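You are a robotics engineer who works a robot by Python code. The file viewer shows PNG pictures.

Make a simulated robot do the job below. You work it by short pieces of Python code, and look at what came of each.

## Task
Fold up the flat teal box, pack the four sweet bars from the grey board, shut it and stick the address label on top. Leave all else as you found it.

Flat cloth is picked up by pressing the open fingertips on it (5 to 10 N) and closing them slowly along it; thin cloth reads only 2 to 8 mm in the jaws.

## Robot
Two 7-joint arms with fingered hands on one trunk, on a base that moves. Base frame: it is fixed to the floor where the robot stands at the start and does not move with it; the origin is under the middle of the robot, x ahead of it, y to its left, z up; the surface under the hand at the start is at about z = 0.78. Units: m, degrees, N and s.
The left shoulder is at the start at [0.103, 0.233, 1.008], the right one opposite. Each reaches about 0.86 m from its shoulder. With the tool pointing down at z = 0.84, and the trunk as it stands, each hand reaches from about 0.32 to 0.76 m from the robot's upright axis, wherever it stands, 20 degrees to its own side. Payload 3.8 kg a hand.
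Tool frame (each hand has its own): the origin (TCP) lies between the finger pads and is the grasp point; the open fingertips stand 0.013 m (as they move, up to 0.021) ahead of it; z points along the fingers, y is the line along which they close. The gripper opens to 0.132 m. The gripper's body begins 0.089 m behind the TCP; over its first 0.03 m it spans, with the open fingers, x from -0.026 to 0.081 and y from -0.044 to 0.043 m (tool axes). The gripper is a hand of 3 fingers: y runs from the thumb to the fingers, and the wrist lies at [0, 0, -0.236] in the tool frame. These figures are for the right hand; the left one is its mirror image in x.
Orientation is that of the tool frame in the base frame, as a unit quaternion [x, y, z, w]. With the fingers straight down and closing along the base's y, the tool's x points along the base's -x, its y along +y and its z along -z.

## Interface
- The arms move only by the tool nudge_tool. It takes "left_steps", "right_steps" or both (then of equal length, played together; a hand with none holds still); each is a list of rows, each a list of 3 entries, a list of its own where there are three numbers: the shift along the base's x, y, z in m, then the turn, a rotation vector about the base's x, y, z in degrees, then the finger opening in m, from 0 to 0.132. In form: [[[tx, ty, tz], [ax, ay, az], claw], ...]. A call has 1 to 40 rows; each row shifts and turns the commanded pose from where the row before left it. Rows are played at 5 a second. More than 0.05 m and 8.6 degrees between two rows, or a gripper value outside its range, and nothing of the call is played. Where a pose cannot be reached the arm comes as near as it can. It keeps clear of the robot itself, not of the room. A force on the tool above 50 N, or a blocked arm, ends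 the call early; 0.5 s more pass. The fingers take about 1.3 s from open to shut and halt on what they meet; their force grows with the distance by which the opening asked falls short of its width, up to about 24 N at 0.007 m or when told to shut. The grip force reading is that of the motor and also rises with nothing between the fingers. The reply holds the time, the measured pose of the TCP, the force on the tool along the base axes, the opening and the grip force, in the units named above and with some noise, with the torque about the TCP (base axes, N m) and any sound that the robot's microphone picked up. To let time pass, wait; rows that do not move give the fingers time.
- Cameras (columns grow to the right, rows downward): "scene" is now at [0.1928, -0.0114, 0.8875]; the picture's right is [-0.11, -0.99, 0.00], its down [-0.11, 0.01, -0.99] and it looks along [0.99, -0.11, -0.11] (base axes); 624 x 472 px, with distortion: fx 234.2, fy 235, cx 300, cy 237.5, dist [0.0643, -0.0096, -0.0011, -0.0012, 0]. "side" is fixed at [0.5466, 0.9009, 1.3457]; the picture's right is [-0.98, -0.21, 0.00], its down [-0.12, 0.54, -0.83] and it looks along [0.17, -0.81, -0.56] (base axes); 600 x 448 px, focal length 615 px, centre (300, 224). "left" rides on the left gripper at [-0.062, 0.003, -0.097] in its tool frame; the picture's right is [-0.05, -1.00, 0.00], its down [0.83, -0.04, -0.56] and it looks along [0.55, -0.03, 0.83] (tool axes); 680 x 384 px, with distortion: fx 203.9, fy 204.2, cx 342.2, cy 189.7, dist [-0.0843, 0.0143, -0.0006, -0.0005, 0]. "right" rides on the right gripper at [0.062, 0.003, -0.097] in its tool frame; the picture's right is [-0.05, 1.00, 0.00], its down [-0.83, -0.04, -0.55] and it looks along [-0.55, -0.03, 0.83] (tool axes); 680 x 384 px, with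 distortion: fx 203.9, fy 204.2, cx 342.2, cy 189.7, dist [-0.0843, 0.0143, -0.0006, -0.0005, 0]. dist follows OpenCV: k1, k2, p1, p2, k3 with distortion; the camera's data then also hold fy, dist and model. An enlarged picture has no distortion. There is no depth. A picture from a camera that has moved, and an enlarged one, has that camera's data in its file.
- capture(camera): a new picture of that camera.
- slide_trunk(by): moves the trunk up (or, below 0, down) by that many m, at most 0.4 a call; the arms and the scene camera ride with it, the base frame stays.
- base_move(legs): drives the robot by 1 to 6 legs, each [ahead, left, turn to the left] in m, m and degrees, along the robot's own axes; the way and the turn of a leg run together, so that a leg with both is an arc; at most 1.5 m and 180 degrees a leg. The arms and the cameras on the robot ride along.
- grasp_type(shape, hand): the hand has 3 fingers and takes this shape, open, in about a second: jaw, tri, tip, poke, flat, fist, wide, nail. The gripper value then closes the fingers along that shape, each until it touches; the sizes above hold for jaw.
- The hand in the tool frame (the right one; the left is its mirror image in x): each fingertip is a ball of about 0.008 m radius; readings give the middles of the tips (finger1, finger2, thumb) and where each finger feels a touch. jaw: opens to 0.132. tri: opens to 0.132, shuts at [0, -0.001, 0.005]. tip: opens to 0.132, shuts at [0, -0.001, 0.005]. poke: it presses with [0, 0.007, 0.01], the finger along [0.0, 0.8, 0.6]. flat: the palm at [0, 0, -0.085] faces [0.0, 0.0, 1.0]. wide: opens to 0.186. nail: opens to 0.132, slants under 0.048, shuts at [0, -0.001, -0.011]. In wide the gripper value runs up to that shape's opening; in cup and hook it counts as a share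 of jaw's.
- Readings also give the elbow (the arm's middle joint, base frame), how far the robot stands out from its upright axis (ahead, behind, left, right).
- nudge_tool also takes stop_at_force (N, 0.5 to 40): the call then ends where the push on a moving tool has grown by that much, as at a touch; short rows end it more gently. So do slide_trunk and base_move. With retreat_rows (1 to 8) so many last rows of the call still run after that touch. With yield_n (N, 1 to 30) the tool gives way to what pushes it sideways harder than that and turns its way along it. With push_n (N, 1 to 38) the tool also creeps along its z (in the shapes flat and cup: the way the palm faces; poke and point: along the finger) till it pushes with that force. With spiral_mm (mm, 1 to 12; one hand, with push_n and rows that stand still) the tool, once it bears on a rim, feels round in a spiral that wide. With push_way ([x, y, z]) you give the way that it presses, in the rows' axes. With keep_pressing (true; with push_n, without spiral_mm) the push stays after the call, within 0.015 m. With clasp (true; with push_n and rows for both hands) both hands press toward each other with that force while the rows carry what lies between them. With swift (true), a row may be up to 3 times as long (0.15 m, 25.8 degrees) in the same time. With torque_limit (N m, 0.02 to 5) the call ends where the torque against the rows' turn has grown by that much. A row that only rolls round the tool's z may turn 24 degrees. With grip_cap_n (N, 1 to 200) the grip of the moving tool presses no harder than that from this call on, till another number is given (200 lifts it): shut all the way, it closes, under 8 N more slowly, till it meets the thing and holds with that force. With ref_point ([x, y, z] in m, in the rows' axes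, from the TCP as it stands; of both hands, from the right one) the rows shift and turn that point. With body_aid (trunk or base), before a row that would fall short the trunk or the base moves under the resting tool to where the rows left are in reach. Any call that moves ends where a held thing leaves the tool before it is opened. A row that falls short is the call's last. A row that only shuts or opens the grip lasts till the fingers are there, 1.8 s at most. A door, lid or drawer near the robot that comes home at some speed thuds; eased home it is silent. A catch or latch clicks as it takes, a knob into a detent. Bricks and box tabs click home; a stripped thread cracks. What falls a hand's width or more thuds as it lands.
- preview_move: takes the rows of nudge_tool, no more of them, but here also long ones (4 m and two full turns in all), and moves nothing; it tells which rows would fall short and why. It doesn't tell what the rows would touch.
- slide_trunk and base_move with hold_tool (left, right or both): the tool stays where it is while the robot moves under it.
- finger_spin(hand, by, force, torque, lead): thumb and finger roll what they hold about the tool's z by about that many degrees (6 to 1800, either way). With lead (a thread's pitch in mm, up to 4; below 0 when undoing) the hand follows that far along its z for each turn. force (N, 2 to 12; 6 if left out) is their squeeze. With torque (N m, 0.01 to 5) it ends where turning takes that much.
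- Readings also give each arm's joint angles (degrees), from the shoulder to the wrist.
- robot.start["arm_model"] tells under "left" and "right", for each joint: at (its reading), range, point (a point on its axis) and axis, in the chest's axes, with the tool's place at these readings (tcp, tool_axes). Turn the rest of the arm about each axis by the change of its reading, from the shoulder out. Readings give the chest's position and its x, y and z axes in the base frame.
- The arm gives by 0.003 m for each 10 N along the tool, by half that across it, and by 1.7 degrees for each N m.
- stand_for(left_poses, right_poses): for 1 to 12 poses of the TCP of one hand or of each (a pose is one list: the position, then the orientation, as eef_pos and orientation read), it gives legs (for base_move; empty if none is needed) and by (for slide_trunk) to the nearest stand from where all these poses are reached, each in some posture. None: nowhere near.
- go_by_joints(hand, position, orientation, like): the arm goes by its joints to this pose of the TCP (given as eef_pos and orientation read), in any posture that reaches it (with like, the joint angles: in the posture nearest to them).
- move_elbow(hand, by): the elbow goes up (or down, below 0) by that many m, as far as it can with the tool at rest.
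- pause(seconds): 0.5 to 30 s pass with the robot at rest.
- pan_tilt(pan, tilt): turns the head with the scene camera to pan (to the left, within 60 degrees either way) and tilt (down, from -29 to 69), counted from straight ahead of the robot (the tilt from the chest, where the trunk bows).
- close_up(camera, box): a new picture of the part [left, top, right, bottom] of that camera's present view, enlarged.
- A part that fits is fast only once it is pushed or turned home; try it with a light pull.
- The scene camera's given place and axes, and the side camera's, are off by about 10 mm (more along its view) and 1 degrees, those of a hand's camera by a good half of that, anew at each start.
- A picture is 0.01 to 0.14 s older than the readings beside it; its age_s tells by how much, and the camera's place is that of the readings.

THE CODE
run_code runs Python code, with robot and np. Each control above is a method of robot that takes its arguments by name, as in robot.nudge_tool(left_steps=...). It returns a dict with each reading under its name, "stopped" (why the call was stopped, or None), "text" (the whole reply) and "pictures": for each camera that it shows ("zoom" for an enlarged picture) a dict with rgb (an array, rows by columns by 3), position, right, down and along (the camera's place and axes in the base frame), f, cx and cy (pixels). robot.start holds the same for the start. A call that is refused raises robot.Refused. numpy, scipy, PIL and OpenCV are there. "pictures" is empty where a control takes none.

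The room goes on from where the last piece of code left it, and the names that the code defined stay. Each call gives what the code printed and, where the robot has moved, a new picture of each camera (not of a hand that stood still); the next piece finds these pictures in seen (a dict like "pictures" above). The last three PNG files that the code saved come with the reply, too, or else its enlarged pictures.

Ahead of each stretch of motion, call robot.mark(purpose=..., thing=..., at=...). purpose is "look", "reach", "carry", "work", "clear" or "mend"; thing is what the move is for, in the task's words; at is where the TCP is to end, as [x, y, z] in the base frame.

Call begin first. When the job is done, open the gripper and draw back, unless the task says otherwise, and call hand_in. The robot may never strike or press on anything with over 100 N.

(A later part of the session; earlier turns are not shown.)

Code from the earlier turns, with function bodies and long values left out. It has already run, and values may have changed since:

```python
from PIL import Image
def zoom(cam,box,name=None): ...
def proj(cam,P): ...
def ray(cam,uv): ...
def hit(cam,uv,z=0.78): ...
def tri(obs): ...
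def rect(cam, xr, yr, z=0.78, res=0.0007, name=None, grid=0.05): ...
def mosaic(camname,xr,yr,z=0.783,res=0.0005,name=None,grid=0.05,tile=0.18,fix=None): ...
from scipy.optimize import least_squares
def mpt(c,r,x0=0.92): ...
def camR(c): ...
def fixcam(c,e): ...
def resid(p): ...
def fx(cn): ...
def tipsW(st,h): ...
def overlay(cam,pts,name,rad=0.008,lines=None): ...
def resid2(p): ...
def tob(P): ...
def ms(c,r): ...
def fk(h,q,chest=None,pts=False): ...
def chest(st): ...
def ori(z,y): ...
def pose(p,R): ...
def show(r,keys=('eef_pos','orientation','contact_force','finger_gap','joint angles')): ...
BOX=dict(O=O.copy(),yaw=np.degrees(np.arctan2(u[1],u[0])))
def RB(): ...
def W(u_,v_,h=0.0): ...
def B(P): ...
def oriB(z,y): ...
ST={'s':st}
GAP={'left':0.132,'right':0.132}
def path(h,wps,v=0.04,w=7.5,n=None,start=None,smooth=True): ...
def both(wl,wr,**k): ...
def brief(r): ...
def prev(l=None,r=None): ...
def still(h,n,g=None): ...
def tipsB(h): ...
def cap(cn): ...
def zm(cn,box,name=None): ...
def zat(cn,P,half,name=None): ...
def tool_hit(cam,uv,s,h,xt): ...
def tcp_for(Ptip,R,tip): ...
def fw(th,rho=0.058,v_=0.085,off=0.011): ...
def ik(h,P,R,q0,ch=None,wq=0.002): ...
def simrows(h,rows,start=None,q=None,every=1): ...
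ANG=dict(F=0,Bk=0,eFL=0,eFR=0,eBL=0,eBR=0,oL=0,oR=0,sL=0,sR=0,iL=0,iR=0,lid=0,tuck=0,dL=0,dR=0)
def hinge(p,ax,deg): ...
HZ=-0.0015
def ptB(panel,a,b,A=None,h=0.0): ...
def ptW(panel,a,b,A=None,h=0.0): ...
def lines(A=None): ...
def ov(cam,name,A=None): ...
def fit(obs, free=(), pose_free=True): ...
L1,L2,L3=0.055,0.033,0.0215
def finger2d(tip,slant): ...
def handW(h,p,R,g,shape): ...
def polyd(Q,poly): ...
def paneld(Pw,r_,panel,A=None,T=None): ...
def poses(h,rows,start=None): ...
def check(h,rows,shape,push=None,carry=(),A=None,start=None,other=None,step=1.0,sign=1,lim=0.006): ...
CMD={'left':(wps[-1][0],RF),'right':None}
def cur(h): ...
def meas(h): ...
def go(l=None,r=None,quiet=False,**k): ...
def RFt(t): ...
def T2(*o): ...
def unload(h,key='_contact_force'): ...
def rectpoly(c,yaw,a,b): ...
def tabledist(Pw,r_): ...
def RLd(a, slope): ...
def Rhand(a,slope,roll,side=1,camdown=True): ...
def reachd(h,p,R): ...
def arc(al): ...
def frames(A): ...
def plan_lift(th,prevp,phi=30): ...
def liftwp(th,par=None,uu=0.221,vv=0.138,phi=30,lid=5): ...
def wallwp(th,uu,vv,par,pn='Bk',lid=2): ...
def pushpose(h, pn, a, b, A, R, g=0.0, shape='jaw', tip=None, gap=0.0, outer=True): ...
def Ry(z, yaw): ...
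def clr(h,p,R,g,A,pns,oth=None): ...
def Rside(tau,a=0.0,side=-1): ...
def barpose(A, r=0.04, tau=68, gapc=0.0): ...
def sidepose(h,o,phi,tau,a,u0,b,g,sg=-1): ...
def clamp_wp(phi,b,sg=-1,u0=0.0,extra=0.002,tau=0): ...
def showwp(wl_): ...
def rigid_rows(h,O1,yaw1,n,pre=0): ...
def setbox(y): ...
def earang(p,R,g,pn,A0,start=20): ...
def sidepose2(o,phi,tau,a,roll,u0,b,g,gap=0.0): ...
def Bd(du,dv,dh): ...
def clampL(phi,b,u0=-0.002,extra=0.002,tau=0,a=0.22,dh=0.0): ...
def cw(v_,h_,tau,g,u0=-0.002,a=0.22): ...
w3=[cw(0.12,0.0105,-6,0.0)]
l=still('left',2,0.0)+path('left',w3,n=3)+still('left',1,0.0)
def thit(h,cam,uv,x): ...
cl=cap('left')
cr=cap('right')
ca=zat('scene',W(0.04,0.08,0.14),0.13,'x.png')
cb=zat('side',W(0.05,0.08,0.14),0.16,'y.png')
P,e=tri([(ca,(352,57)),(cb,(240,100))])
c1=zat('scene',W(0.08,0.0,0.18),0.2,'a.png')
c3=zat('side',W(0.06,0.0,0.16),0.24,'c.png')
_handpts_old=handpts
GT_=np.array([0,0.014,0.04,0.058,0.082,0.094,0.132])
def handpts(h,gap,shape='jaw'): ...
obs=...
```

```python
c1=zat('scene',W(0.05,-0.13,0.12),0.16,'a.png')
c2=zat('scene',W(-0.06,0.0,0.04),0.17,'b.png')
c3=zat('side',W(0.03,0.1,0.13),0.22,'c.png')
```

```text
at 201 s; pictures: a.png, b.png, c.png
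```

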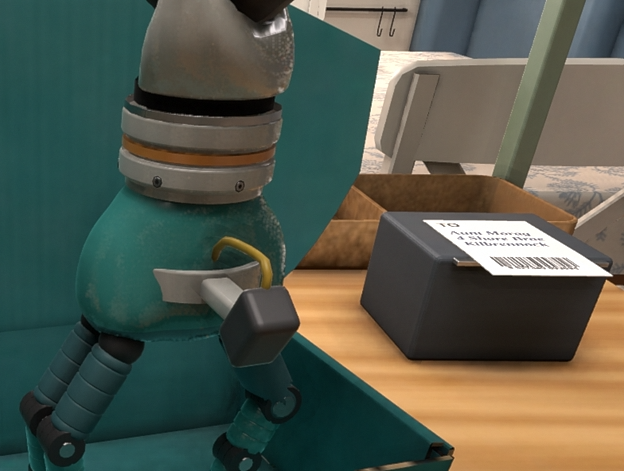

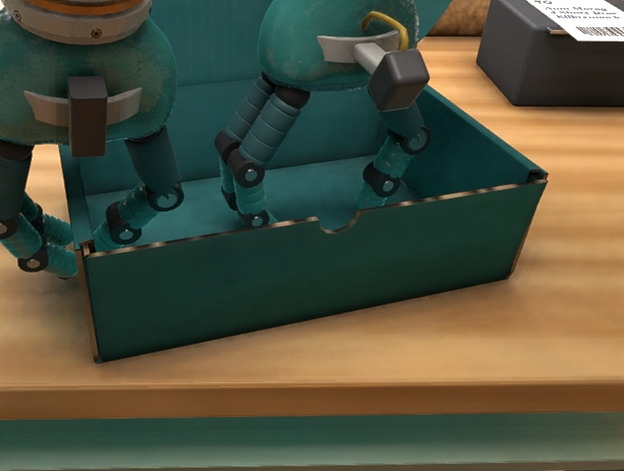

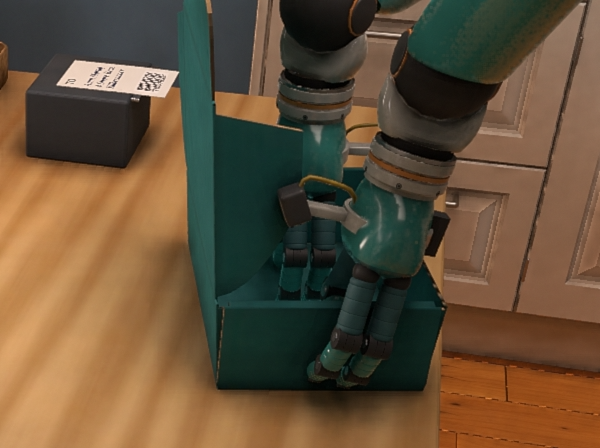

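```python
obs=[(c1,(380,50),'dR',0.278,-0.176),(c1,(360,173),'dR',0.2205,-0.176),(c2,(318,217),'F',-0.151,0.012),(c2,(360,211),'F',-0.151,-0.012),(c2,(82,252),'oL',-0.08,0.1957,-0.0015),(c2,(545,179),'oR',-0.08,-0.1957,-0.0015),(c2,(97,360),'oL',-0.08,0.1217,-0.0015),(c3,(219,388),'oL',0.08,0.1217,-0.003),(c3,(425,388),'oL',-0.08,0.1217,-0.003),(c3,(223,308),'oL',0.08,0.1957,-0.003),(c3,(446,308),'oL',-0.08,0.1957,-0.003),(c3,(302,130),'dL',0.278,0.176,-0.003),(c3,(215,116),'dL',0.3004,0.112,-0.003)]
fit(obs,free=['lid','dL','dR','F'])
ANG['tuck']=0
othL=handW('left',*meas('left'),'jaw')
def flapR(d,lid,a,yaw,g,s=0.105,e=0.055,side=0.0,gap=0.0):
    A=dict(ANG,dR=d,lid=lid);R=Ry((a,side,-np.sqrt(1-a*a-side*side)),yaw)
    p,w_=pushpose('right','dR',0.153+s,-(0.112+e),A,R,g=g,tip=2,gap=gap)
    return p,R,g,A,w_
q=np.array(ST['s']['right_joint angles'])
for s_ in [(0,-5,0.55,28,0.075,0.11,0.055),(20,-3,0.55,15,0.07,0.11,0.055),(45,-2,0.53,-2,0.06,0.108,0.054),(70,-2,0.5,-18,0.048,0.105,0.053),(95,-4,0.5,-28,0.04,0.1,0.052),(120,-7,0.5,-25,0.04,0.095,0.052),(145,-10,0.52,-15,0.04,0.09,0.052),(163,-12,0.55,-8,0.04,0.088,0.052)]:
    p,R,g,A,w_=flapR(*s_);q,e1,e2=ik('right',p,R,q)
    print(s_[:2],B(p).round(3),w_,clr('right',p,R,g,A,['lid','tuck','dL','Bk'],othL),B(p+R.apply([-0.012,g/2+0.008,0.005])).round(3),q.round(),round(e1,4))
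```

```text
O [ 0.5262 -0.0607] yaw 10.98 {'lid': -6.6, 'dL': 100.9, 'dR': -6.9, 'F': 85.7} res mm [1.  1.7 1.1 0.7 1.8 2.5 1.9 1.1 2.8 2.4 3.  1.7 0.8]
(0, -5) [ 0.096 -0.125  0.174] thm(0.285,-0.174) {'lid': -8, 'tuck': 26, 'dL': 157, 'Bk': 73, 'tab': 148, 'oth': 151, 'reach': 0.487} [ 0.093 -0.079  0.165] [ 81.  53. -64.  88.  61. -66. -68.] 0.0
(20, -3) [ 0.075 -0.128  0.181] thm(0.279,-0.177) {'lid': -2, 'tuck': 26, 'dL': 159, 'Bk': 87, 'tab': 156, 'oth': 146, 'reach': 0.466} [ 0.08  -0.083  0.178] [ 80.  56. -63.  94.  61. -67. -55.] 0.0
(45, -2) [ 0.096 -0.162  0.185] f+d(0.268,-0.119) {'lid': -10, 'tuck': -9, 'dL': 196, 'Bk': 94, 'tab': 132, 'oth': 186, 'reach': 0.495} [ 0.109 -0.124  0.187] [ 81.  56. -62.  86.  66. -66. -49.] 0.0
(70, -2) [ 0.065 -0.165  0.187] f+m(0.277,-0.143) {'lid': 9, 'tuck': 13, 'dL': 201, 'Bk': 102, 'tab': 140, 'oth': 183, 'reach': 0.472} [ 0.085 -0.138  0.193] [ 79.  60. -62.  93.  68. -69. -33.] 0.0
(95, -4) [ 0.039 -0.152  0.187] f+m(0.282,-0.169) {'lid': 26, 'tuck': 33, 'dL': 190, 'Bk': 109, 'tab': 161, 'oth': 163, 'reach': 0.444} [ 0.061 -0.131  0.194] [ 78.  62. -61. 100.  66. -70. -19.] 0.0
(120, -7) [ 0.023 -0.117  0.187] f-d(0.280,-0.174) {'lid': 43, 'tuck': 54, 'dL': 157, 'Bk': 114, 'tab': 172, 'oth': 127, 'reach': 0.424} [ 0.044 -0.096  0.193] [ 79.  60. -62. 105.  63. -73. -15.] 0.0
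(145, -10) [ 0.063 -0.048  0.176] thd(0.243,-0.164) {'lid': 10, 'tuck': 33, 'dL': 83, 'Bk': 89, 'tab': 163, 'oth': 72, 'reach': 0.46} [ 0.081 -0.023  0.181] [ 82.  47. -64.  96.  58. -75. -20.] 0.0
(163, -12) [ 0.076 -0.037  0.17 ] thd(0.241,-0.164) {'lid': 2, 'tuck': 33, 'dL': 73, 'Bk': 81, 'tab': 156, 'oth': 68, 'reach': 0.467} [ 0.092 -0.011  0.174] [ 82.  45. -65.  94.  55. -73. -25.] 0.0
at 201 s; pictures: none, as the robot has not moved
```

```python
def flapR(d,lid,a,s,e,cl_,g0,x0=None,side=0.0,yaw0=None):
    A=dict(ANG,dR=d,lid=lid);T=frames(A)
    def mk(x):
        R=Ry((a,side,-np.sqrt(1-a*a-side*side)),x[1]);g=x[2]
        t=ptW('dR',0.153+s,-(0.112+e),A,h=-0.003-0.008-x[0]);return tcp_for(t,R,[0,-g/2-0.008,0.005]),R,g
    def f(x):
        p,R,g=mk(x);Pw,r_,n=handW('right',p,R,g,'jaw');df=paneld(Pw,r_,'dR',T=T);Tm=T['lid']
        Q=(RB().inv().apply(Pw[:36]-np.r_[BOX['O'],0.783])-Tm[:3,3])@Tm[:3,:3];dl=(Q[:,2]-r_[:36]).min()
        return [df[36:54].min()*1000,(dl-cl_)*1000*(1 if yaw0 is None or dl<cl_ else 0),min(0,df[:36].min()-0.009)*1000,(g-g0)*100,0 if yaw0 is None else (x[1]-yaw0)*0.3]
    s_=least_squares(f,x0 if x0 is not None else [0.005,30,g0],x_scale=[0.001,2,0.004],bounds=([0,-90,0.0],[0.03,90,0.13]))
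    p,R,g=mk(s_.x);return p,R,float(g),A,s_
FR=[(-7,-6,0.55,0.108,0.056,0.003,0.075,None),(15,-3,0.55,0.108,0.056,0,0.07,None),(40,-2,0.55,0.106,0.055,0,0.06,None),(65,-2,0.52,0.103,0.054,0.001,0.05,None),(90,-5,0.5,0.098,0.053,0.006,0.04,-25),(115,-9,0.52,0.092,0.053,0.008,0.035,-22),(140,-13,0.55,0.088,0.053,0.008,0.035,-18),(163,-15,0.58,0.086,0.053,0.006,0.035,-14)]
q=np.array(ST['s']['right_joint angles']);x0=None;wF=[];AF=[]
for s_ in FR:
    p,R,g,A,so=flapR(*s_[:7],x0=x0,yaw0=s_[7]);x0=so.x;q,e1,e2=ik('right',p,R,q);wF.append((p,R,g));AF.append(A)
    print(s_[:2],B(p).round(3),so.x.round(3),np.round(so.fun,1),clr('right',p,R,g,A,['lid','tuck','dL','Bk'],othL),q.round())
```

```text
(-7, -6) [ 0.093 -0.132  0.163] [ 0.013 49.674  0.075] [ 0. -0.  0.  0.  0.] {'lid': 3, 'tuck': 36, 'dL': 170, 'Bk': 58, 'tab': 131, 'oth': 153, 'reach': 0.486} [ 81.  54. -66.  89.  62. -63. -88.]
(15, -3) [ 0.077 -0.131  0.176] [ 0.01  22.985  0.07 ] [ 0. -0.  0.  0.  0.] {'lid': 0, 'tuck': 34, 'dL': 161, 'Bk': 80, 'tab': 152, 'oth': 149, 'reach': 0.468} [ 81.  56. -65.  94.  62. -66. -61.]
(40, -2) [ 0.061 -0.125  0.186] [ 0.003 -7.185  0.06 ] [-0.  0.  0.  0.  0.] {'lid': 0, 'tuck': 17, 'dL': 156, 'Bk': 99, 'tab': 164, 'oth': 138, 'reach': 0.451} [ 80.  58. -64.  98.  61. -68. -33.]
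(65, -2) [ 0.052 -0.114  0.19 ] [  0.    -32.029   0.05 ] [0. 0. 0. 0. 0.] {'lid': 1, 'tuck': 9, 'dL': 153, 'Bk': 106, 'tab': 173, 'oth': 122, 'reach': 0.448} [ 81.  57. -63.  99.  63. -71. -11.]
(90, -5) [ 0.044 -0.096  0.185] [  0.   -25.     0.04] [0. 0. 0. 0. 0.] {'lid': 18, 'tuck': 29, 'dL': 133, 'Bk': 103, 'tab': 170, 'oth': 109, 'reach': 0.444} [ 81.  55. -63. 100.  63. -73. -15.]
(115, -9) [ 0.05  -0.074  0.181] [  0.    -22.      0.035] [0. 0. 0. 0. 0.] {'lid': 22, 'tuck': 38, 'dL': 112, 'Bk': 97, 'tab': 167, 'oth': 91, 'reach': 0.445} [ 82.  52. -64. 100.  60. -74. -15.]
(140, -13) [ 0.064 -0.053  0.176] [  0.    -18.      0.035] [ 0.  0.  0.  0. -0.] {'lid': 15, 'tuck': 38, 'dL': 90, 'Bk': 89, 'tab': 163, 'oth': 75, 'reach': 0.453} [ 82.  49. -65.  98.  56. -73. -16.]
(163, -15) [ 0.079 -0.044  0.168] [ 0.001 -9.884  0.026] [ 1.  -1.   0.  -0.9  1.2] {'lid': 5, 'tuck': 38, 'dL': 83, 'Bk': 78, 'tab': 154, 'oth': 72, 'reach': 0.463} [ 82.  46. -66.  95.  53. -71. -23.]
at 201 s; pictures: none, as the robot has not moved
```

```python
FR=[(-7,-6,0.52,0.108,0.058,0.003,0.088,None),(15,-3,0.52,0.108,0.057,0,0.078,None),(40,-2,0.52,0.106,0.055,0,0.066,None),(65,-2,0.52,0.103,0.054,0.003,0.054,None),(90,-5,0.52,0.098,0.053,0.006,0.042,-24),(115,-9,0.53,0.092,0.053,0.008,0.036,-21),(140,-13,0.55,0.088,0.053,0.008,0.034,-18),(161,-15,0.58,0.086,0.053,0.004,0.03,-14)]
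x0=None;wF=[];AF=[]
for s_ in FR:
    p,R,g,A,so=flapR(*s_[:7],x0=x0,yaw0=s_[7]);x0=so.x;wF.append((p,R,g));AF.append(A);print(s_[:2],B(p).round(3),so.x.round(3))
def Ra(a,yaw,side=0.0): return Ry((a,side,-np.sqrt(1-a*a-side*side)),yaw)
CMD['right']=None
wA=[(W(0.0,-0.034,0.06),Ra(0.06,2),0.058,0.04),(W(0.005,-0.055,0.125),Ra(0.25,10),0.068,0.045),(W(0.035,-0.125,0.168),Ra(0.45,26),0.095,0.045),(W(0.085,-0.147,0.168),Ra(0.52,42),0.102,0.03),(wF[0][0]+RB().apply([0.004,-0.002,0]),wF[0][1],0.09,0.015)]
r=path('right',wA)
for p,R,g in poses('right',r): print(B(p).round(3),round(g,3),clr('right',p,R,g,ANG,['lid','tuck','dR','iR','F','Bk'],othL))
```

```text
(-7, -6) [ 0.094 -0.126  0.163] [ 0.015 43.05   0.088]
(15, -3) [ 0.077 -0.127  0.177] [ 0.01  20.293  0.078]
(40, -2) [ 0.061 -0.122  0.186] [ 0.004 -5.682  0.066]
(65, -2) [ 0.05  -0.111  0.189] [  0.    -27.352   0.054]
(90, -5) [ 0.044 -0.094  0.185] [  0.    -24.      0.042]
(115, -9) [ 0.049 -0.073  0.181] [  0.    -21.      0.036]
(140, -13) [ 0.064 -0.053  0.176] [  0.    -18.      0.034]
(161, -15) [ 0.079 -0.043  0.169] [  0.    -13.75    0.029]
[ 0.    -0.033  0.053] 0.058 {'lid': 49, 'tuck': 75, 'dR': 74, 'iR': 22, 'F': 59, 'Bk': 59, 'tab': 42, 'oth': 37, 'reach': 0.52}
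[ 0.001 -0.041  0.093] 0.063 {'lid': 62, 'tuck': 69, 'dR': 73, 'iR': 30, 'F': 63, 'Bk': 63, 'tab': 80, 'oth': 39, 'reach': 0.491}
[ 0.005 -0.055  0.125] 0.068 {'lid': 64, 'tuck': 77, 'dR': 65, 'iR': 45, 'F': 76, 'Bk': 74, 'tab': 111, 'oth': 54, 'reach': 0.466}
[ 0.013 -0.083  0.149] 0.079 {'lid': 56, 'tuck': 83, 'dR': 56, 'iR': 70, 'F': 92, 'Bk': 85, 'tab': 131, 'oth': 86, 'reach': 0.452}
[ 0.027 -0.116  0.166] 0.09 {'lid': 60, 'tuck': 82, 'dR': 43, 'iR': 80, 'F': 107, 'Bk': 95, 'tab': 144, 'oth': 118, 'reach': 0.448}
[ 0.049 -0.133  0.168] 0.097 {'lid': 44, 'tuck': 69, 'dR': 19, 'iR': 71, 'F': 119, 'Bk': 85, 'tab': 141, 'oth': 140, 'reach': 0.459}
[ 0.078 -0.145  0.168] 0.1 {'lid': 21, 'tuck': 49, 'dR': 10, 'iR': 63, 'F': 135, 'Bk': 70, 'tab': 134, 'oth': 159, 'reach': 0.481}
[ 0.09  -0.145  0.167] 0.098 {'lid': 10, 'tuck': 39, 'dR': 9, 'iR': 60, 'F': 143, 'Bk': 63, 'tab': 135, 'oth': 162, 'reach': 0.49}
[ 0.098 -0.128  0.163] 0.09 {'lid': 0, 'tuck': 28, 'dR': 3, 'iR': 60, 'F': 148, 'Bk': 58, 'tab': 132, 'oth': 150, 'reach': 0.496}
at 201 s; pictures: none, as the robot has not moved
```

```python
CMD['left']=None
robot.mark(purpose='work',thing='teal box (hold it by its left wall)',at=list(map(float,meas('left')[0])))
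go(l=still('left',2,0.0),grip_cap_n=22,push_n=14,push_way=[0,0,-1],keep_pressing=True,quiet=True)
wA[-1]=(wF[0][0]+RB().apply([0.001,-0.003,0]),wF[0][1],0.09,0.018)
r=path('right',wA)
robot.mark(purpose='reach',thing='right dust flap of the lid',at=list(map(float,wA[-1][0])))
go(r=r,quiet=True)
robot.mark(purpose='work',thing='right dust flap of the lid (fold it in)',at=list(map(float,wF[3][0])))
r=path('right',[w_+(0.015,) for w_ in wF[1:4]]);print(len(r))
go(r=r)
c1=zat('scene',W(0.06,-0.11,0.17),0.13,'a.png');ov(c1,'a.png',AF[3])
c3=zat('side',W(0.05,-0.05,0.16),0.2,'c.png');ov(c3,'c.png',AF[3])
```

```text
9
right off target by [-0.9  3.3 -1.9]
left B [-0.0032  0.1218  0.0183] z [ 0.23  0.1  -0.97] y [-0.02  0.99  0.1 ] F [-1.7, 0.3, 13.6] gap 0.012 gf 21.8 q [ 112.   23. -125.   86.  -86.   48.    6.]
right B [ 0.0494 -0.1081  0.1874] z [ 0.52  0.01 -0.85] y [0.34 0.92 0.22] F [2.1, 0.0, -0.2] gap 0.0594 gf 0.1 q [ 78.  56. -59.  99.  61. -74. -16.]
t 206.4 stopped None ['left_still pressing with: 14', 'left_touch: [[-0.0116, 0.0042, 0.0034], [0.0108, 0.0035, 0.0033], [-0.0003, -0.0061, 0.003]]', 'right_touch: [-, -, [0.0051, -0.0353, 0.002]]', "right joints allow a turn about the tool's z of: [270.0, -160.0]"]
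at 207 s; pictures: scene, right, side, a.png, c.png
```

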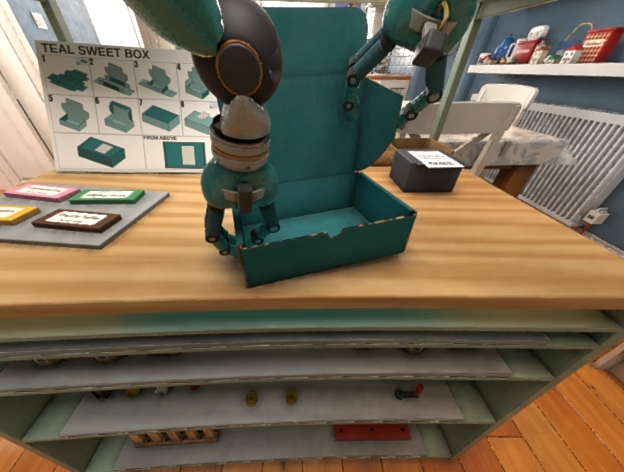

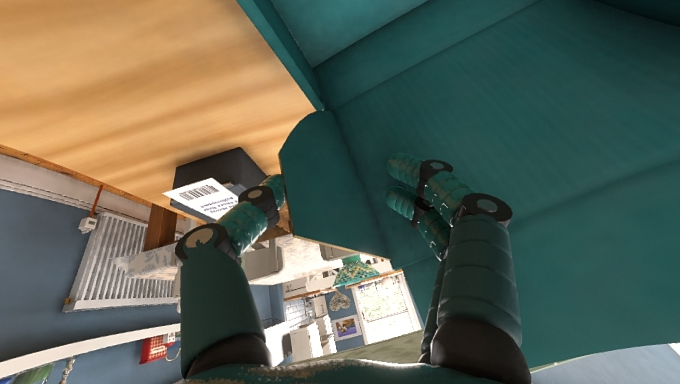

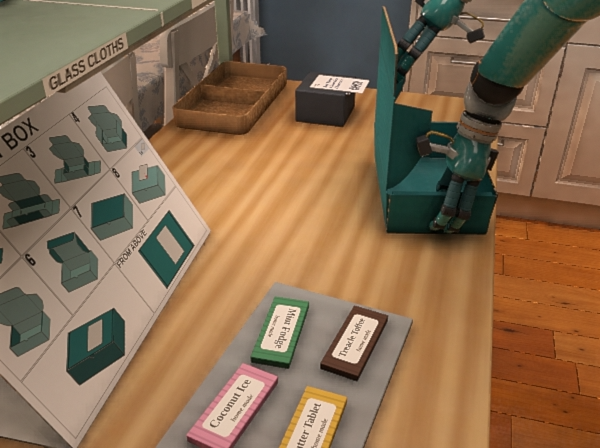

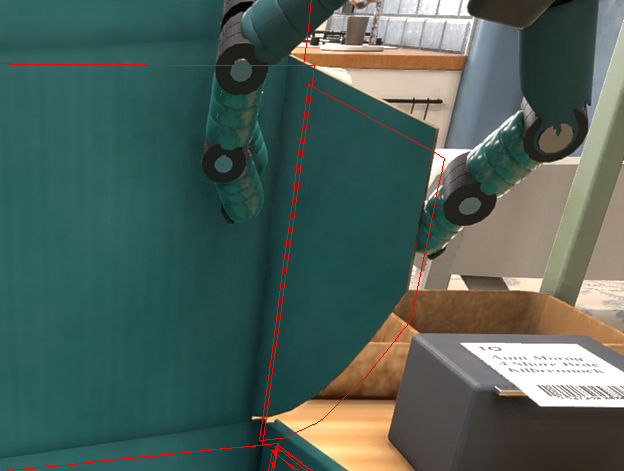

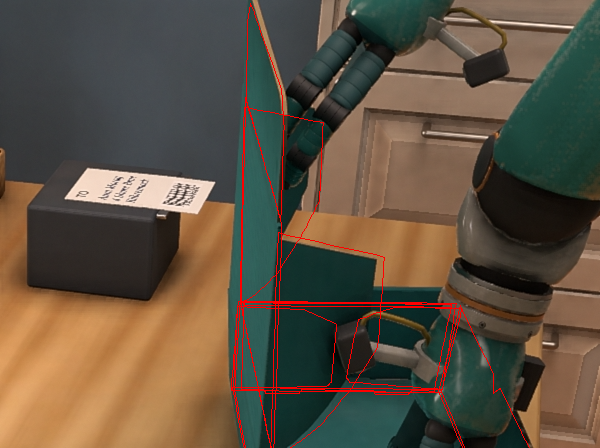

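```python
w5=[(w_[0]+np.array([0,0,-dz]),w_[1],w_[2],0.012) for w_,dz in zip(wF[4:],[0.006,0.009,0.01,0.01])]
r=path('right',w5);print(len(r))
robot.mark(purpose='work',thing='right dust flap of the lid (crease it over so it stays square)',at=list(map(float,w5[-1][0])))
go(r=r)
c1=zat('scene',W(0.06,-0.07,0.15),0.15,'a.png');ov(c1,'a.png',AF[-1])
c3=zat('side',W(0.05,-0.05,0.16),0.2,'c.png');ov(c3,'c.png',AF[-1])
cr=cap('right');ov(cr,'r.png',AF[-1])
```

```text
8
right off target by [-0.5  3.2 -1.8]
left B [-0.003   0.1222  0.0189] z [ 0.23  0.1  -0.97] y [-0.02  0.99  0.1 ] F [-0.9, -0.1, 14.1] gap 0.0119 gf 21.6 q [ 112.   23. -125.   86.  -86.   48.    5.]
right B [ 0.0789 -0.0396  0.1572] z [ 0.58  0.01 -0.82] y [0.15 0.98 0.12] F [-1.2, -0.7, 1.3] gap 0.0282 gf 0.0 q [ 80.  45. -65.  95.  51. -71. -20.]
t 208.9 stopped None ['left_still pressing with: 14', 'left_touch: [[-0.0125, 0.0029, 0.0022], [0.0109, 0.0028, 0.0025], [0.0004, -0.0055, 0.003]]', 'right_touch: [-, -, [-0.0056, -0.0279, 0.0149]]', "right joints allow a turn about the tool's z of: [260.0, -190.0]"]
at 209 s; pictures: scene, right, side, a.png, c.png, r.png
```

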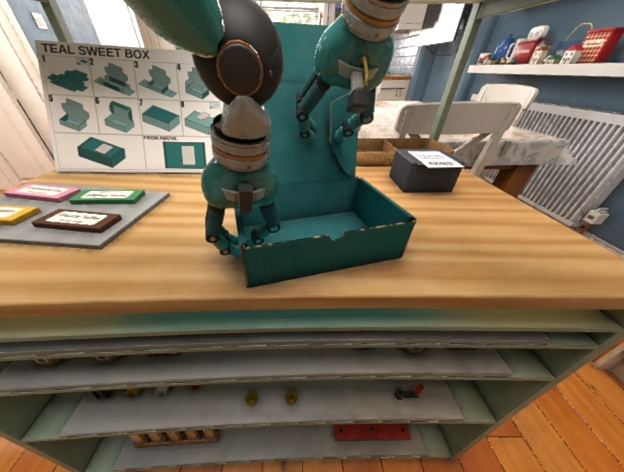

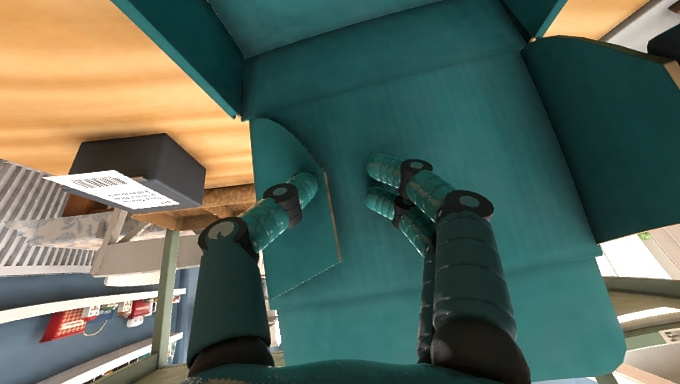

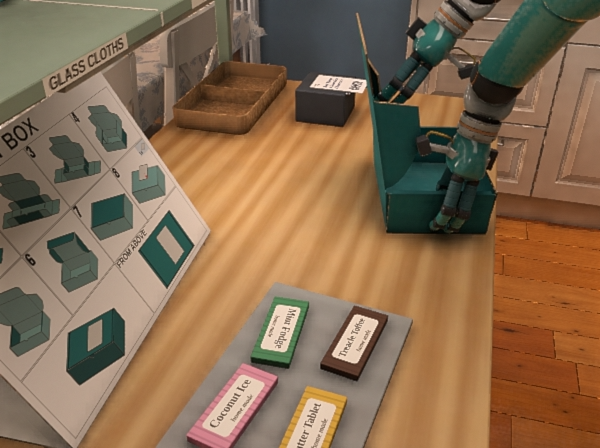

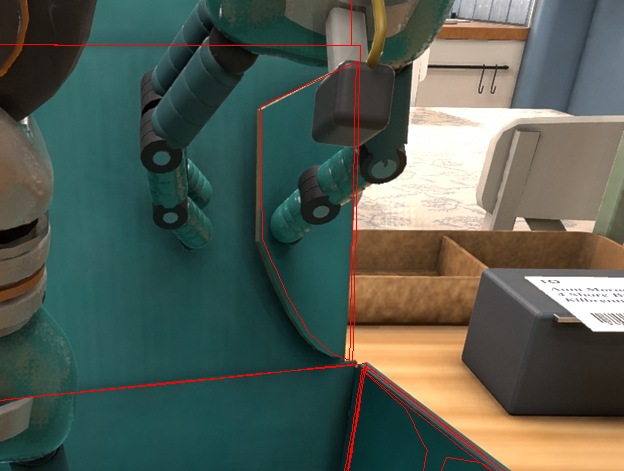

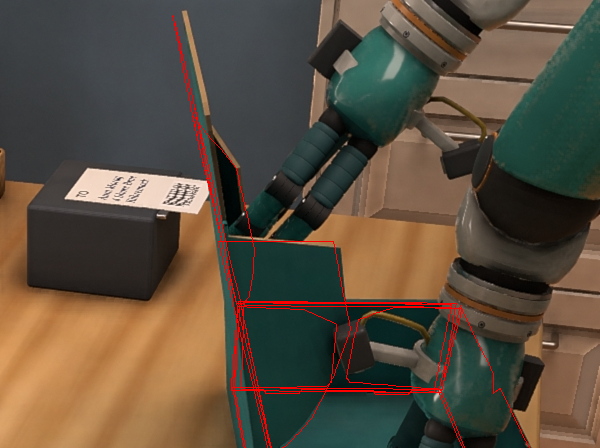

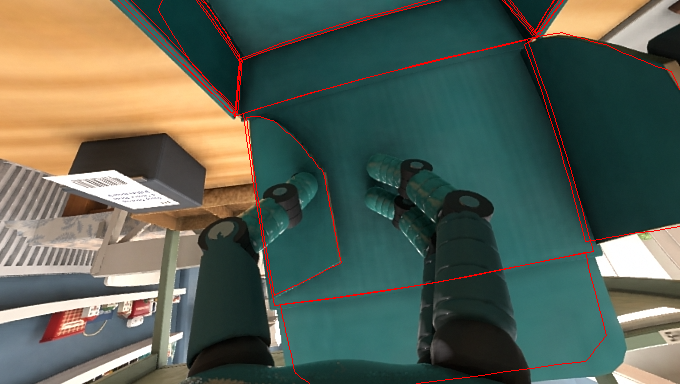

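```python
p,R,g=cur('right')
w6=[(p+RB().apply([0.005,0.001,0.0]),R,g,0.006),(p+RB().apply([-0.03,-0.01,0.025]),R,0.03,0.025),(W(-0.02,-0.10,0.22),Ra(0.55,-5),0.02,0.04),(W(-0.05,-0.2,0.23),Ra(0.45,0,0.15),0.0,0.045)]
r=path('right',w6)
othL=handW('left',*meas('left'),'jaw')
for p_,R_,g_ in poses('right',r): print(B(p_).round(3),round(g_,3),clr('right',p_,R_,g_,dict(ANG,lid=-6,dR=90),['lid','tuck','dR'],othL))
robot.mark(purpose='clear',thing='right dust flap of the lid',at=list(map(float,w6[-1][0])))
go(r=r)
ANG['dR']=90;ANG['lid']=-8
c1=zat('scene',W(0.06,-0.07,0.15),0.17,'a.png');ov(c1,'a.png')
c3=zat('side',W(0.05,-0.05,0.16),0.2,'c.png');ov(c3,'c.png')
```

```text
[ 0.084 -0.042  0.159] 0.029 {'lid': -10, 'tuck': 17, 'dR': 11, 'tab': 146, 'oth': 71, 'reach': 0.469}
[ 0.07  -0.046  0.17 ] 0.03 {'lid': -3, 'tuck': 24, 'dR': 7, 'tab': 156, 'oth': 70, 'reach': 0.454}
[ 0.047 -0.054  0.185] 0.03 {'lid': 22, 'tuck': 37, 'dR': 8, 'tab': 172, 'oth': 74, 'reach': 0.429}
[ 0.017 -0.067  0.202] 0.026 {'lid': 54, 'tuck': 60, 'dR': 18, 'tab': 187, 'oth': 75, 'reach': 0.401}
[-0.012 -0.089  0.216] 0.022 {'lid': 86, 'tuck': 88, 'dR': 36, 'tab': 201, 'oth': 89, 'reach': 0.374}
[-0.027 -0.118  0.223] 0.016 {'lid': 103, 'tuck': 103, 'dR': 44, 'tab': 209, 'oth': 120, 'reach': 0.368}
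[-0.039 -0.155  0.228] 0.008 {'lid': 120, 'tuck': 122, 'dR': 63, 'tab': 214, 'oth': 163, 'reach': 0.376}
[-0.05 -0.2   0.23] 0.0 {'lid': 149, 'tuck': 151, 'dR': 100, 'tab': 216, 'oth': 213, 'reach': 0.395}
right off target by [-1.   3.  -0.7]
left B [-0.003   0.1222  0.0188] z [ 0.23  0.1  -0.97] y [-0.02  0.99  0.1 ] F [-2.1, 0.2, 13.4] gap 0.0119 gf 22.2 q [ 112.   23. -125.   86.  -86.   48.    6.]
right B [-0.051  -0.197   0.2293] z [ 0.45  0.16 -0.88] y [-0.08  0.99  0.14] F [0.3, 0.8, -0.2] gap 0.0 gf 23.3 q [ 72.  83. -53. 112.  87. -65. -54.]
t 211.8 stopped None ['left_still pressing with: 14', 'left_touch: [[-0.0115, 0.0041, 0.0034], [0.0107, 0.0033, 0.003], [0.0006, -0.0056, 0.0037]]', "right joints allow a turn about the tool's z of: [220.0, -110.0]"]
at 212 s; pictures: scene, right, side, a.png, c.png
```

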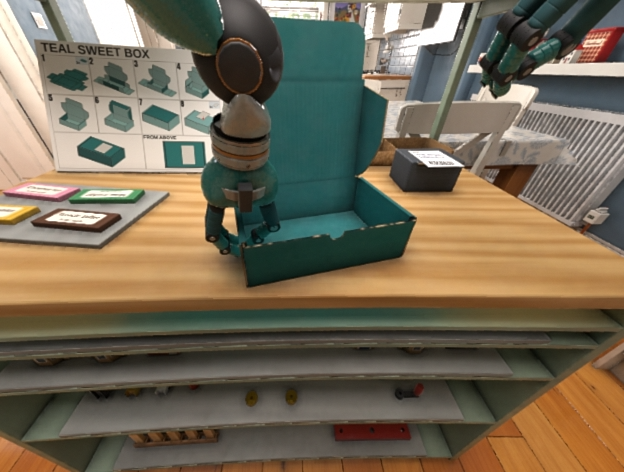

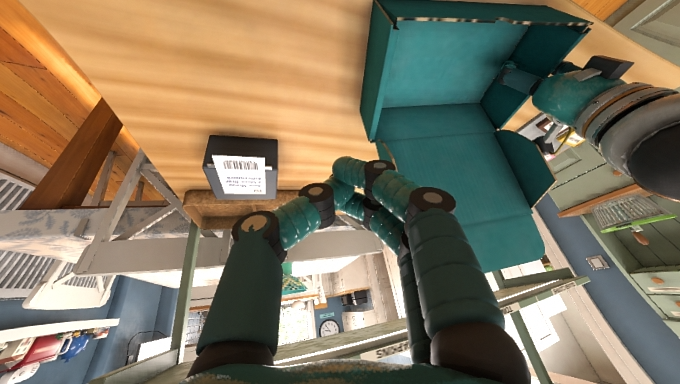

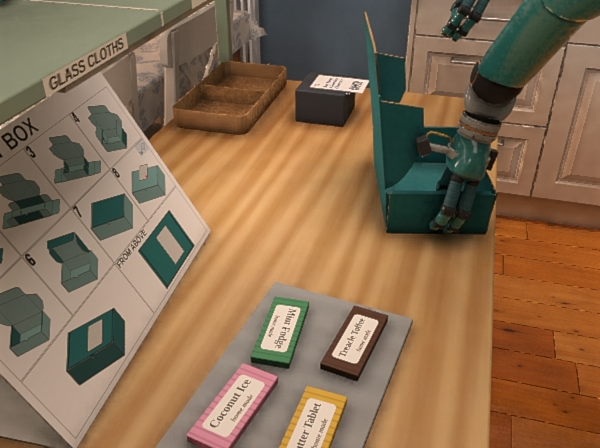

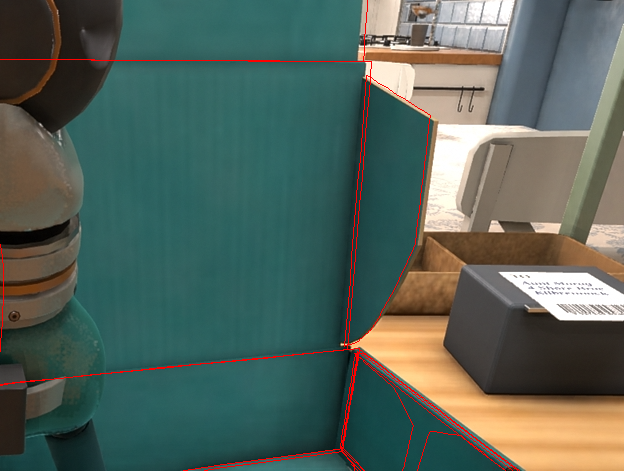

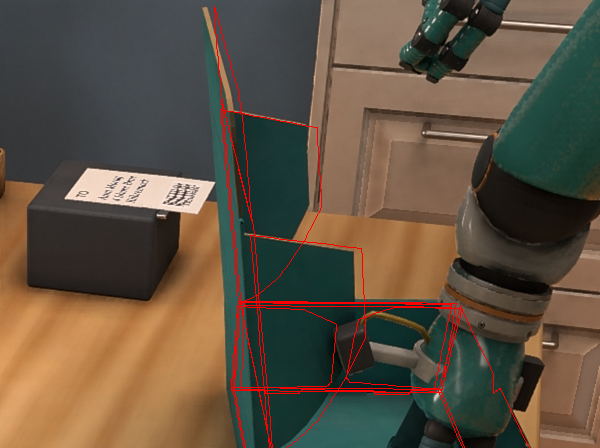

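```python
b1=zm('side',[180,280,420,448],'a.png')
b2=zm('scene',[0,150,170,278],'b.png')
z1=zm('right',[330,60,570,240],'c.png')
print(b1['rgb'].shape,b2['rgb'].shape)
```

```text
(448, 600, 3) (471, 624, 3)
at 212 s; pictures: a.png, b.png, c.png
```

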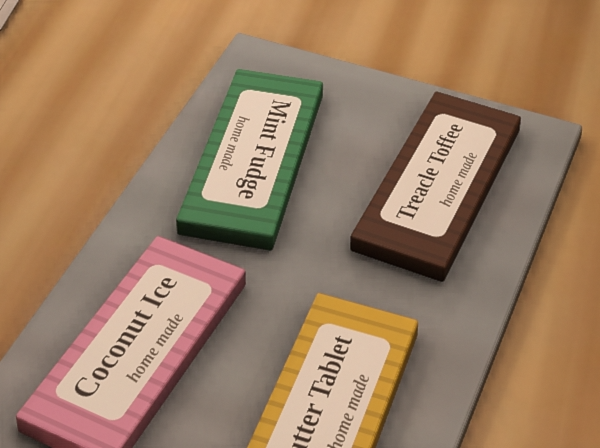

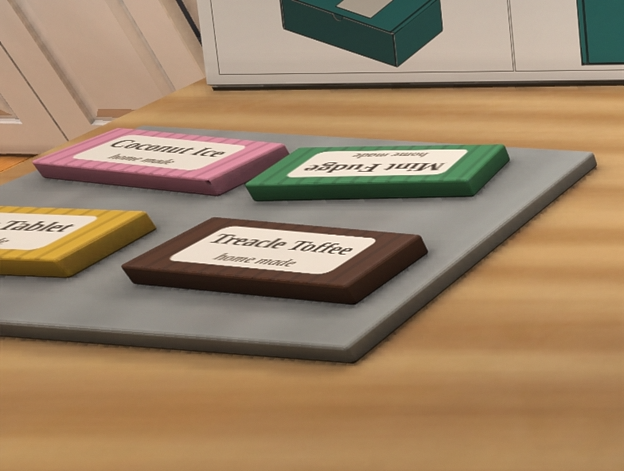

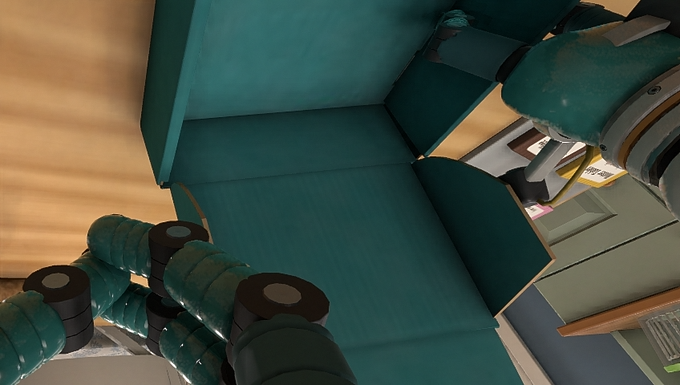

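```python
# corners: (sx,sy) = signs along the bar's width (+x side) and length (+y end)
BO={'brown':{(1,-1):((436,91),(421,235)),(-1,-1):((521,115),(350,288)),(-1,1):((445,267),(121,265)),(1,1):((350,236),(214,217))},
'green':{(1,-1):((235,68),(504,144)),(-1,-1):((323,81),(468,181)),(-1,1):((273,235),(245,185)),(1,1):((176,220),(299,147))},
'pink':{(1,-1):((156,236),(285,143)),(-1,-1):((246,271),(211,181)),(1,1):((15,413),(119,128)),(-1,1):(None,(33,161))},
'yellow':{(1,-1):((317,293),(147,211)),(-1,-1):((418,320),(58,262))}}
for k,c_ in BO.items():
    for s_,(u1,u2) in c_.items():
        if u1: P,e=tri([(b1,u1),(b2,u2)]);print(k,s_,P.round(4),round(e[0]*1000,1),hit(b1,u1,0.7995).round(4))
for uv in [(251,446),(369,447),(121,446)]: print(hit(b1,uv,0.7995).round(4))
print(hit(b2,(0,205),0.7995),hit(b2,(0,260),0.7995))
```

```text
brown (1, -1) [0.6077 0.2829 0.7996] 0.9 [0.6084 0.2818 0.7995]
brown (-1, -1) [0.5618 0.2915 0.7989] 0.9 [0.5625 0.2912 0.7995]
brown (-1, 1) [0.5869 0.4043 0.7998] 0.7 [0.5875 0.4035 0.7995]
brown (1, 1) [0.6334 0.3944 0.7993] 1.0 [0.6342 0.3936 0.7995]
green (1, -1) [0.7162 0.2881 0.7997] 1.6 [0.7175 0.2859 0.7995]
green (-1, -1) [0.6679 0.2875 0.7992] 1.2 [0.6688 0.2864 0.7995]
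green (-1, 1) [0.6692 0.4018 0.7995] 1.2 [0.6701 0.4006 0.7995]
green (1, 1) [0.717  0.4022 0.7997] 1.1 [0.718  0.4009 0.7995]
pink (1, -1) [0.7235 0.4139 0.7994] 1.1 [0.7244 0.4129 0.7995]
pink (-1, -1) [0.677  0.4248 0.7982] 0.8 [0.6774 0.4252 0.7995]
pink (1, 1) [0.7522 0.5235 0.7995] 1.9 [0.7538 0.5219 0.7995]
yellow (1, -1) [0.6419 0.4318 0.7992] 0.9 [0.6425 0.4313 0.7995]
yellow (-1, -1) [0.5943 0.4372 0.7985] 1.1 [0.5952 0.4371 0.7995]
[0.6529 0.517  0.7995]
[0.6052 0.5073 0.7995]
[0.7053 0.5282 0.7995]
[0.6506 0.5077 0.7995] [0.5943 0.4621 0.7995]
at 212 s; pictures: none, as the robot has not moved
```

```python
BARS={'brown':(0.5975,0.3433,12.8),'green':(0.6926,0.3449,0.5),'pink':(0.7148,0.4745,14.7),'yellow':(0.6254,0.491,7.4)}
AT=0.06;OFF=0.010
def pickpose(k,dz=0.0,at=None):
    at=AT if at is None else at
    x,y,t=BARS[k];t=np.radians(t);e=np.array([np.sin(t),np.cos(t),0]);w=np.array([np.cos(t),-np.sin(t),0])
    R=ori(e*at+np.array([0,0,-np.sqrt(1-at*at)]),-w)
    return tcp_for(np.array([x,y,0.7972+dz])-e*OFF,R,[0,0,0.005]),R
def placepose(v_,layer,dz=0.0,at=None):
    at=AT if at is None else at
    R=Rside(0,at,1);return tcp_for(W(-0.002-OFF,v_,0.0092+0.0115*layer+dz),R,[0,0,0.005]),R
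PS=[pickpose(k) for k in BARS]+[placepose(-0.039,0),placepose(0.039,1)]
res=robot.stand_for(left_poses=[list(map(float,np.r_[p,R.as_quat()])) for p,R in PS]);print(res['text'])
for sh in [(0.036,0.233,1.19),(0.103,0.233,1.008),(0.143,0.233,1.008),(0.085+0.06,0.233,1.07)]:
    print(sh,[round(float(np.linalg.norm(p-0.236*R.apply([0,0,1])-np.array(sh))),3) for p,R in PS])
cl=cap('left');Image.fromarray(cl['rgb']).save('l.png')
```

```text
legs: [[0.075, 0.075, 0.0], [0.0, 0.0, -15.0]]
by: -0.1
(0.036, 0.233, 1.19) [0.583, 0.679, 0.723, 0.649, 0.601, 0.546]
(0.103, 0.233, 1.008) [0.498, 0.597, 0.644, 0.57, 0.527, 0.47]
(0.143, 0.233, 1.008) [0.458, 0.557, 0.607, 0.534, 0.497, 0.438]
(0.14500000000000002, 0.233, 1.07) [0.457, 0.555, 0.605, 0.532, 0.496, 0.435]
at 212 s; pictures: scene, side, l.png
```

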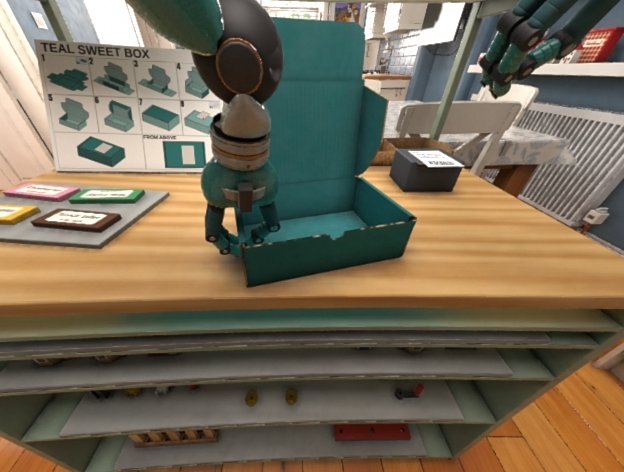

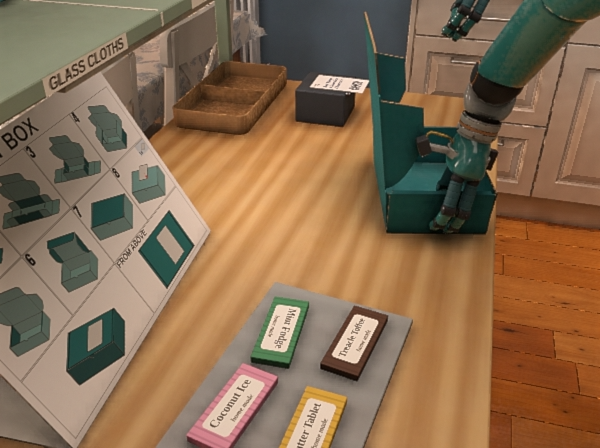

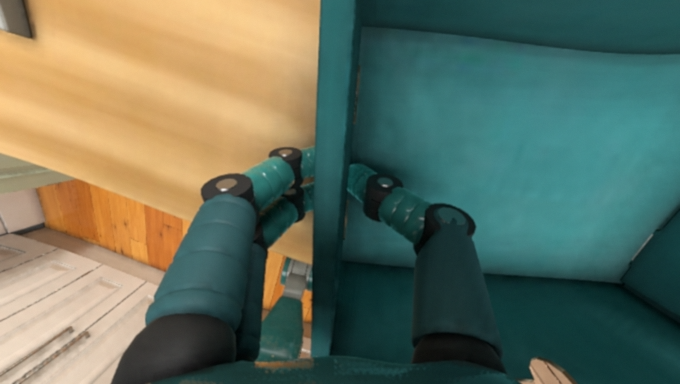

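```python
z1=zm('left',[230,220,400,316],'a.png')
for z_ in (0.0,0.1,0.2): print(z_,hit(cl,(298,256),z_).round(3))
cc=cap('scene');z2=zm('scene',[100,330,560,472],'b.png')
for uv in [(112,471),(478,471),(600,350)]: print(hit(cc,uv,0.0).round(3))
cr=cap('right');Image.fromarray(cr['rgb']).save('r.png')
for uv in [(0,120),(60,190),(20,140)]: print(hit(cr,uv,0.0).round(3))
```

```text
0.0 [-0.262  0.17   0.   ]
0.1 [-0.174  0.158  0.1  ]
0.2 [-0.087  0.145  0.2  ]
[0.453 0.527 0.   ]
[ 0.352 -0.588  0.   ]
[ 0.684 -1.394  0.   ]
[ 1.422 -1.775  0.   ]
[ 2.136 -2.115  0.   ]
[ 1.567 -1.839  0.   ]
at 212 s; pictures: a.png, b.png, r.png
```

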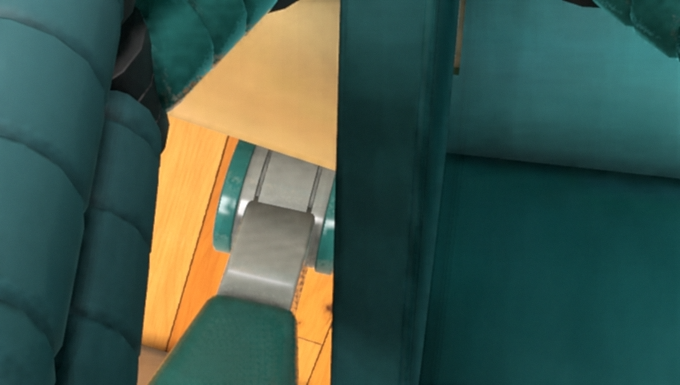

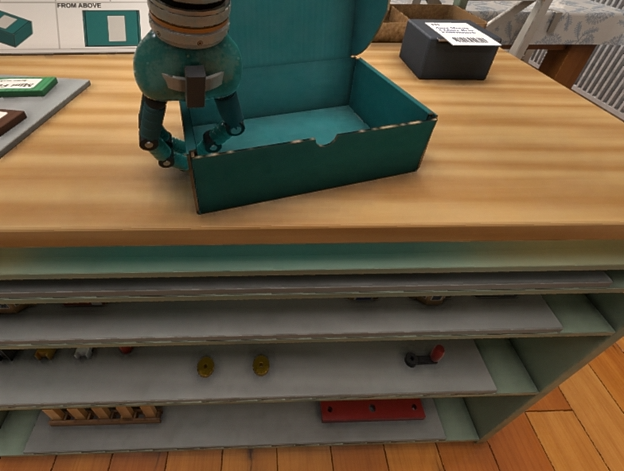

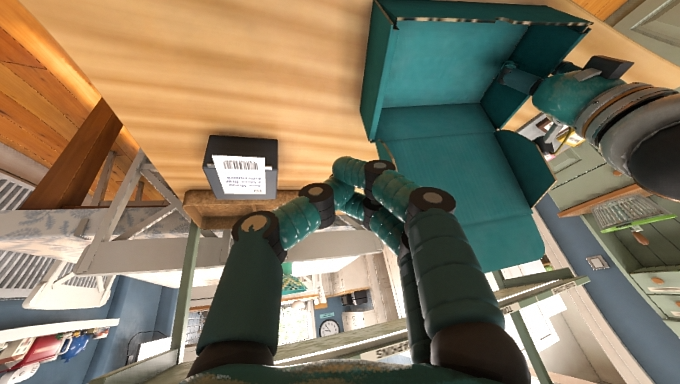

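```python
unload('left');p,R,g=cur('left');print(B(p))
pb,Rb=pickpose('brown')
wL=[(p+np.array([0,0,0.005]),R,0.022,0.01),(W(-0.012,0.121,0.05),Rside(-2,0.24,1),0.036,0.03),(W(-0.036,0.123,0.108),Rside(0,0.24,1),0.04,0.04),(W(-0.04,0.2,0.155),Ra(0.15,22),0.052,0.045),(pb+np.array([-0.07,0,0.175]),Rb,0.068,0.045)]
GAP['left']=0.012
l=path('left',wL)
A=dict(ANG,lid=-9,dL=92)
for p_,R_,g_ in poses('left',l): print(B(p_).round(3),round(g_,3),clr('left',p_,R_,g_,A,['lid','dL','iL','oL','sL','F']))
simrows('left',l,every=4)
```

```text
[-0.0023  0.1224  0.0148]
[-0.005  0.122  0.03 ] 0.028 {'lid': 41, 'dL': -12, 'iL': 6, 'oL': 12, 'sL': 27, 'F': 48, 'tab': 18, 'reach': 0.483}
[-0.016  0.121  0.061] 0.037 {'lid': 59, 'dL': -1, 'iL': 12, 'oL': 16, 'sL': 18, 'F': 52, 'tab': 49, 'reach': 0.458}
[-0.032  0.122  0.098] 0.039 {'lid': 81, 'dL': 21, 'iL': 21, 'oL': 24, 'sL': 21, 'F': 46, 'tab': 86, 'reach': 0.433}
[-0.04   0.129  0.121] 0.042 {'lid': 93, 'dL': 42, 'iL': 38, 'oL': 41, 'sL': 38, 'F': 55, 'tab': 108, 'reach': 0.422}
[-0.043  0.153  0.137] 0.046 {'lid': 108, 'dL': 58, 'iL': 53, 'oL': 53, 'sL': 52, 'F': 70, 'tab': 124, 'reach': 0.409}
[-0.042  0.184  0.149] 0.05 {'lid': 119, 'dL': 61, 'iL': 74, 'oL': 72, 'sL': 71, 'F': 89, 'tab': 136, 'reach': 0.397}
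[-0.037  0.211  0.159] 0.053 {'lid': 120, 'dL': 67, 'iL': 96, 'oL': 93, 'sL': 93, 'F': 112, 'tab': 145, 'reach': 0.393}
[-0.029  0.238  0.168] 0.056 {'lid': 122, 'dL': 80, 'iL': 121, 'oL': 117, 'sL': 117, 'F': 140, 'tab': 155, 'reach': 0.395}
[-0.016  0.266  0.176] 0.058 {'lid': 130, 'dL': 102, 'iL': 148, 'oL': 143, 'sL': 143, 'F': 171, 'tab': 163, 'reach': 0.402}
[0.001 0.295 0.183] 0.061 {'lid': 146, 'dL': 132, 'iL': 177, 'oL': 172, 'sL': 172, 'F': 206, 'tab': 171, 'reach': 0.415}
[0.021 0.324 0.189] 0.063 {'lid': 169, 'dL': 166, 'iL': 207, 'oL': 201, 'sL': 202, 'F': 245, 'tab': 169, 'reach': 0.435}
[0.046 0.355 0.193] 0.066 {'lid': 201, 'dL': 200, 'iL': 238, 'oL': 233, 'sL': 233, 'F': 277, 'tab': 164, 'reach': 0.46}
[0.074 0.387 0.194] 0.068 {'lid': 239, 'dL': 238, 'iL': 273, 'oL': 267, 'sL': 268, 'F': 310, 'tab': 164, 'reach': 0.492}
1 [ 114.   25. -125.   89.  -87.   47.    7.] 0.0 0.0 [0.36 0.22 1.25] [0.45 0.03 1.04]
5 [ 127.   40. -123.  109.  -81.   48.   16.] 0.0 0.0 [0.32 0.28 1.34] [0.41 0.07 1.15]
9 [ 130.   58. -128.  110.  -71.   52.   20.] 0.0 0.0 [0.28 0.37 1.36] [0.44 0.18 1.19]
13 [ 126.   65. -132.   86.  -58.   62.   14.] 0.0 0.0 [0.27 0.41 1.34] [0.52 0.32 1.21]
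at 212 s; pictures: none, as the robot has not moved
```

```python
robot.mark(purpose='reach',thing='brown sweet bar (Treacle Toffee)',at=list(map(float,pb)))
go(l=l)
res=robot.base_move(legs=[[0.07,0,0]]);ST['s']=res;CMD['left']=CMD['right']=None
print(res['stopped'],[ln for ln in res['text'].split('\n') if ln.startswith(('robot x','heard','left_eef','right_eef'))])
othR=handW('right',*meas('right'),'jaw')
p,R,g=meas('right');print(clr('right',p+np.array([0,0,-0.12]),R,g,dict(ANG,lid=-9,dR=84),['dR','oR','lid']))
```

```text
left off target by [-3.1  1.6 -2.1]
left B [0.071  0.3885 0.1921] z [ 0.02  0.05 -1.  ] y [-0.92  0.4   0.  ] F [0.2, 0.6, 0.1] gap 0.0677 gf 0.0 q [ 120.   68. -123.   86.  -64.   66.   17.]
right B [-0.0493 -0.1976  0.2283] z [ 0.45  0.16 -0.88] y [-0.08  0.99  0.14] F [0.1, 0.2, -0.3] gap 0.0 gf 24.0 q [ 72.  82. -54. 112.  87. -65. -55.]
t 215.6 stopped None ["left joints allow a turn about the tool's z of: [190.0, -160.0]"]
None ['left_eef_pos: [0.5914, 0.3334, 0.9763]', 'right_eef_pos: [0.5836, -0.2628, 1.0124]', 'robot x, y, heading: [0.0711, 0.0002, -0.2]']
{'dR': 49, 'oR': 73, 'lid': 94, 'tab': 96, 'reach': 0.401}
at 217 s; pictures: scene, right, left, side
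```

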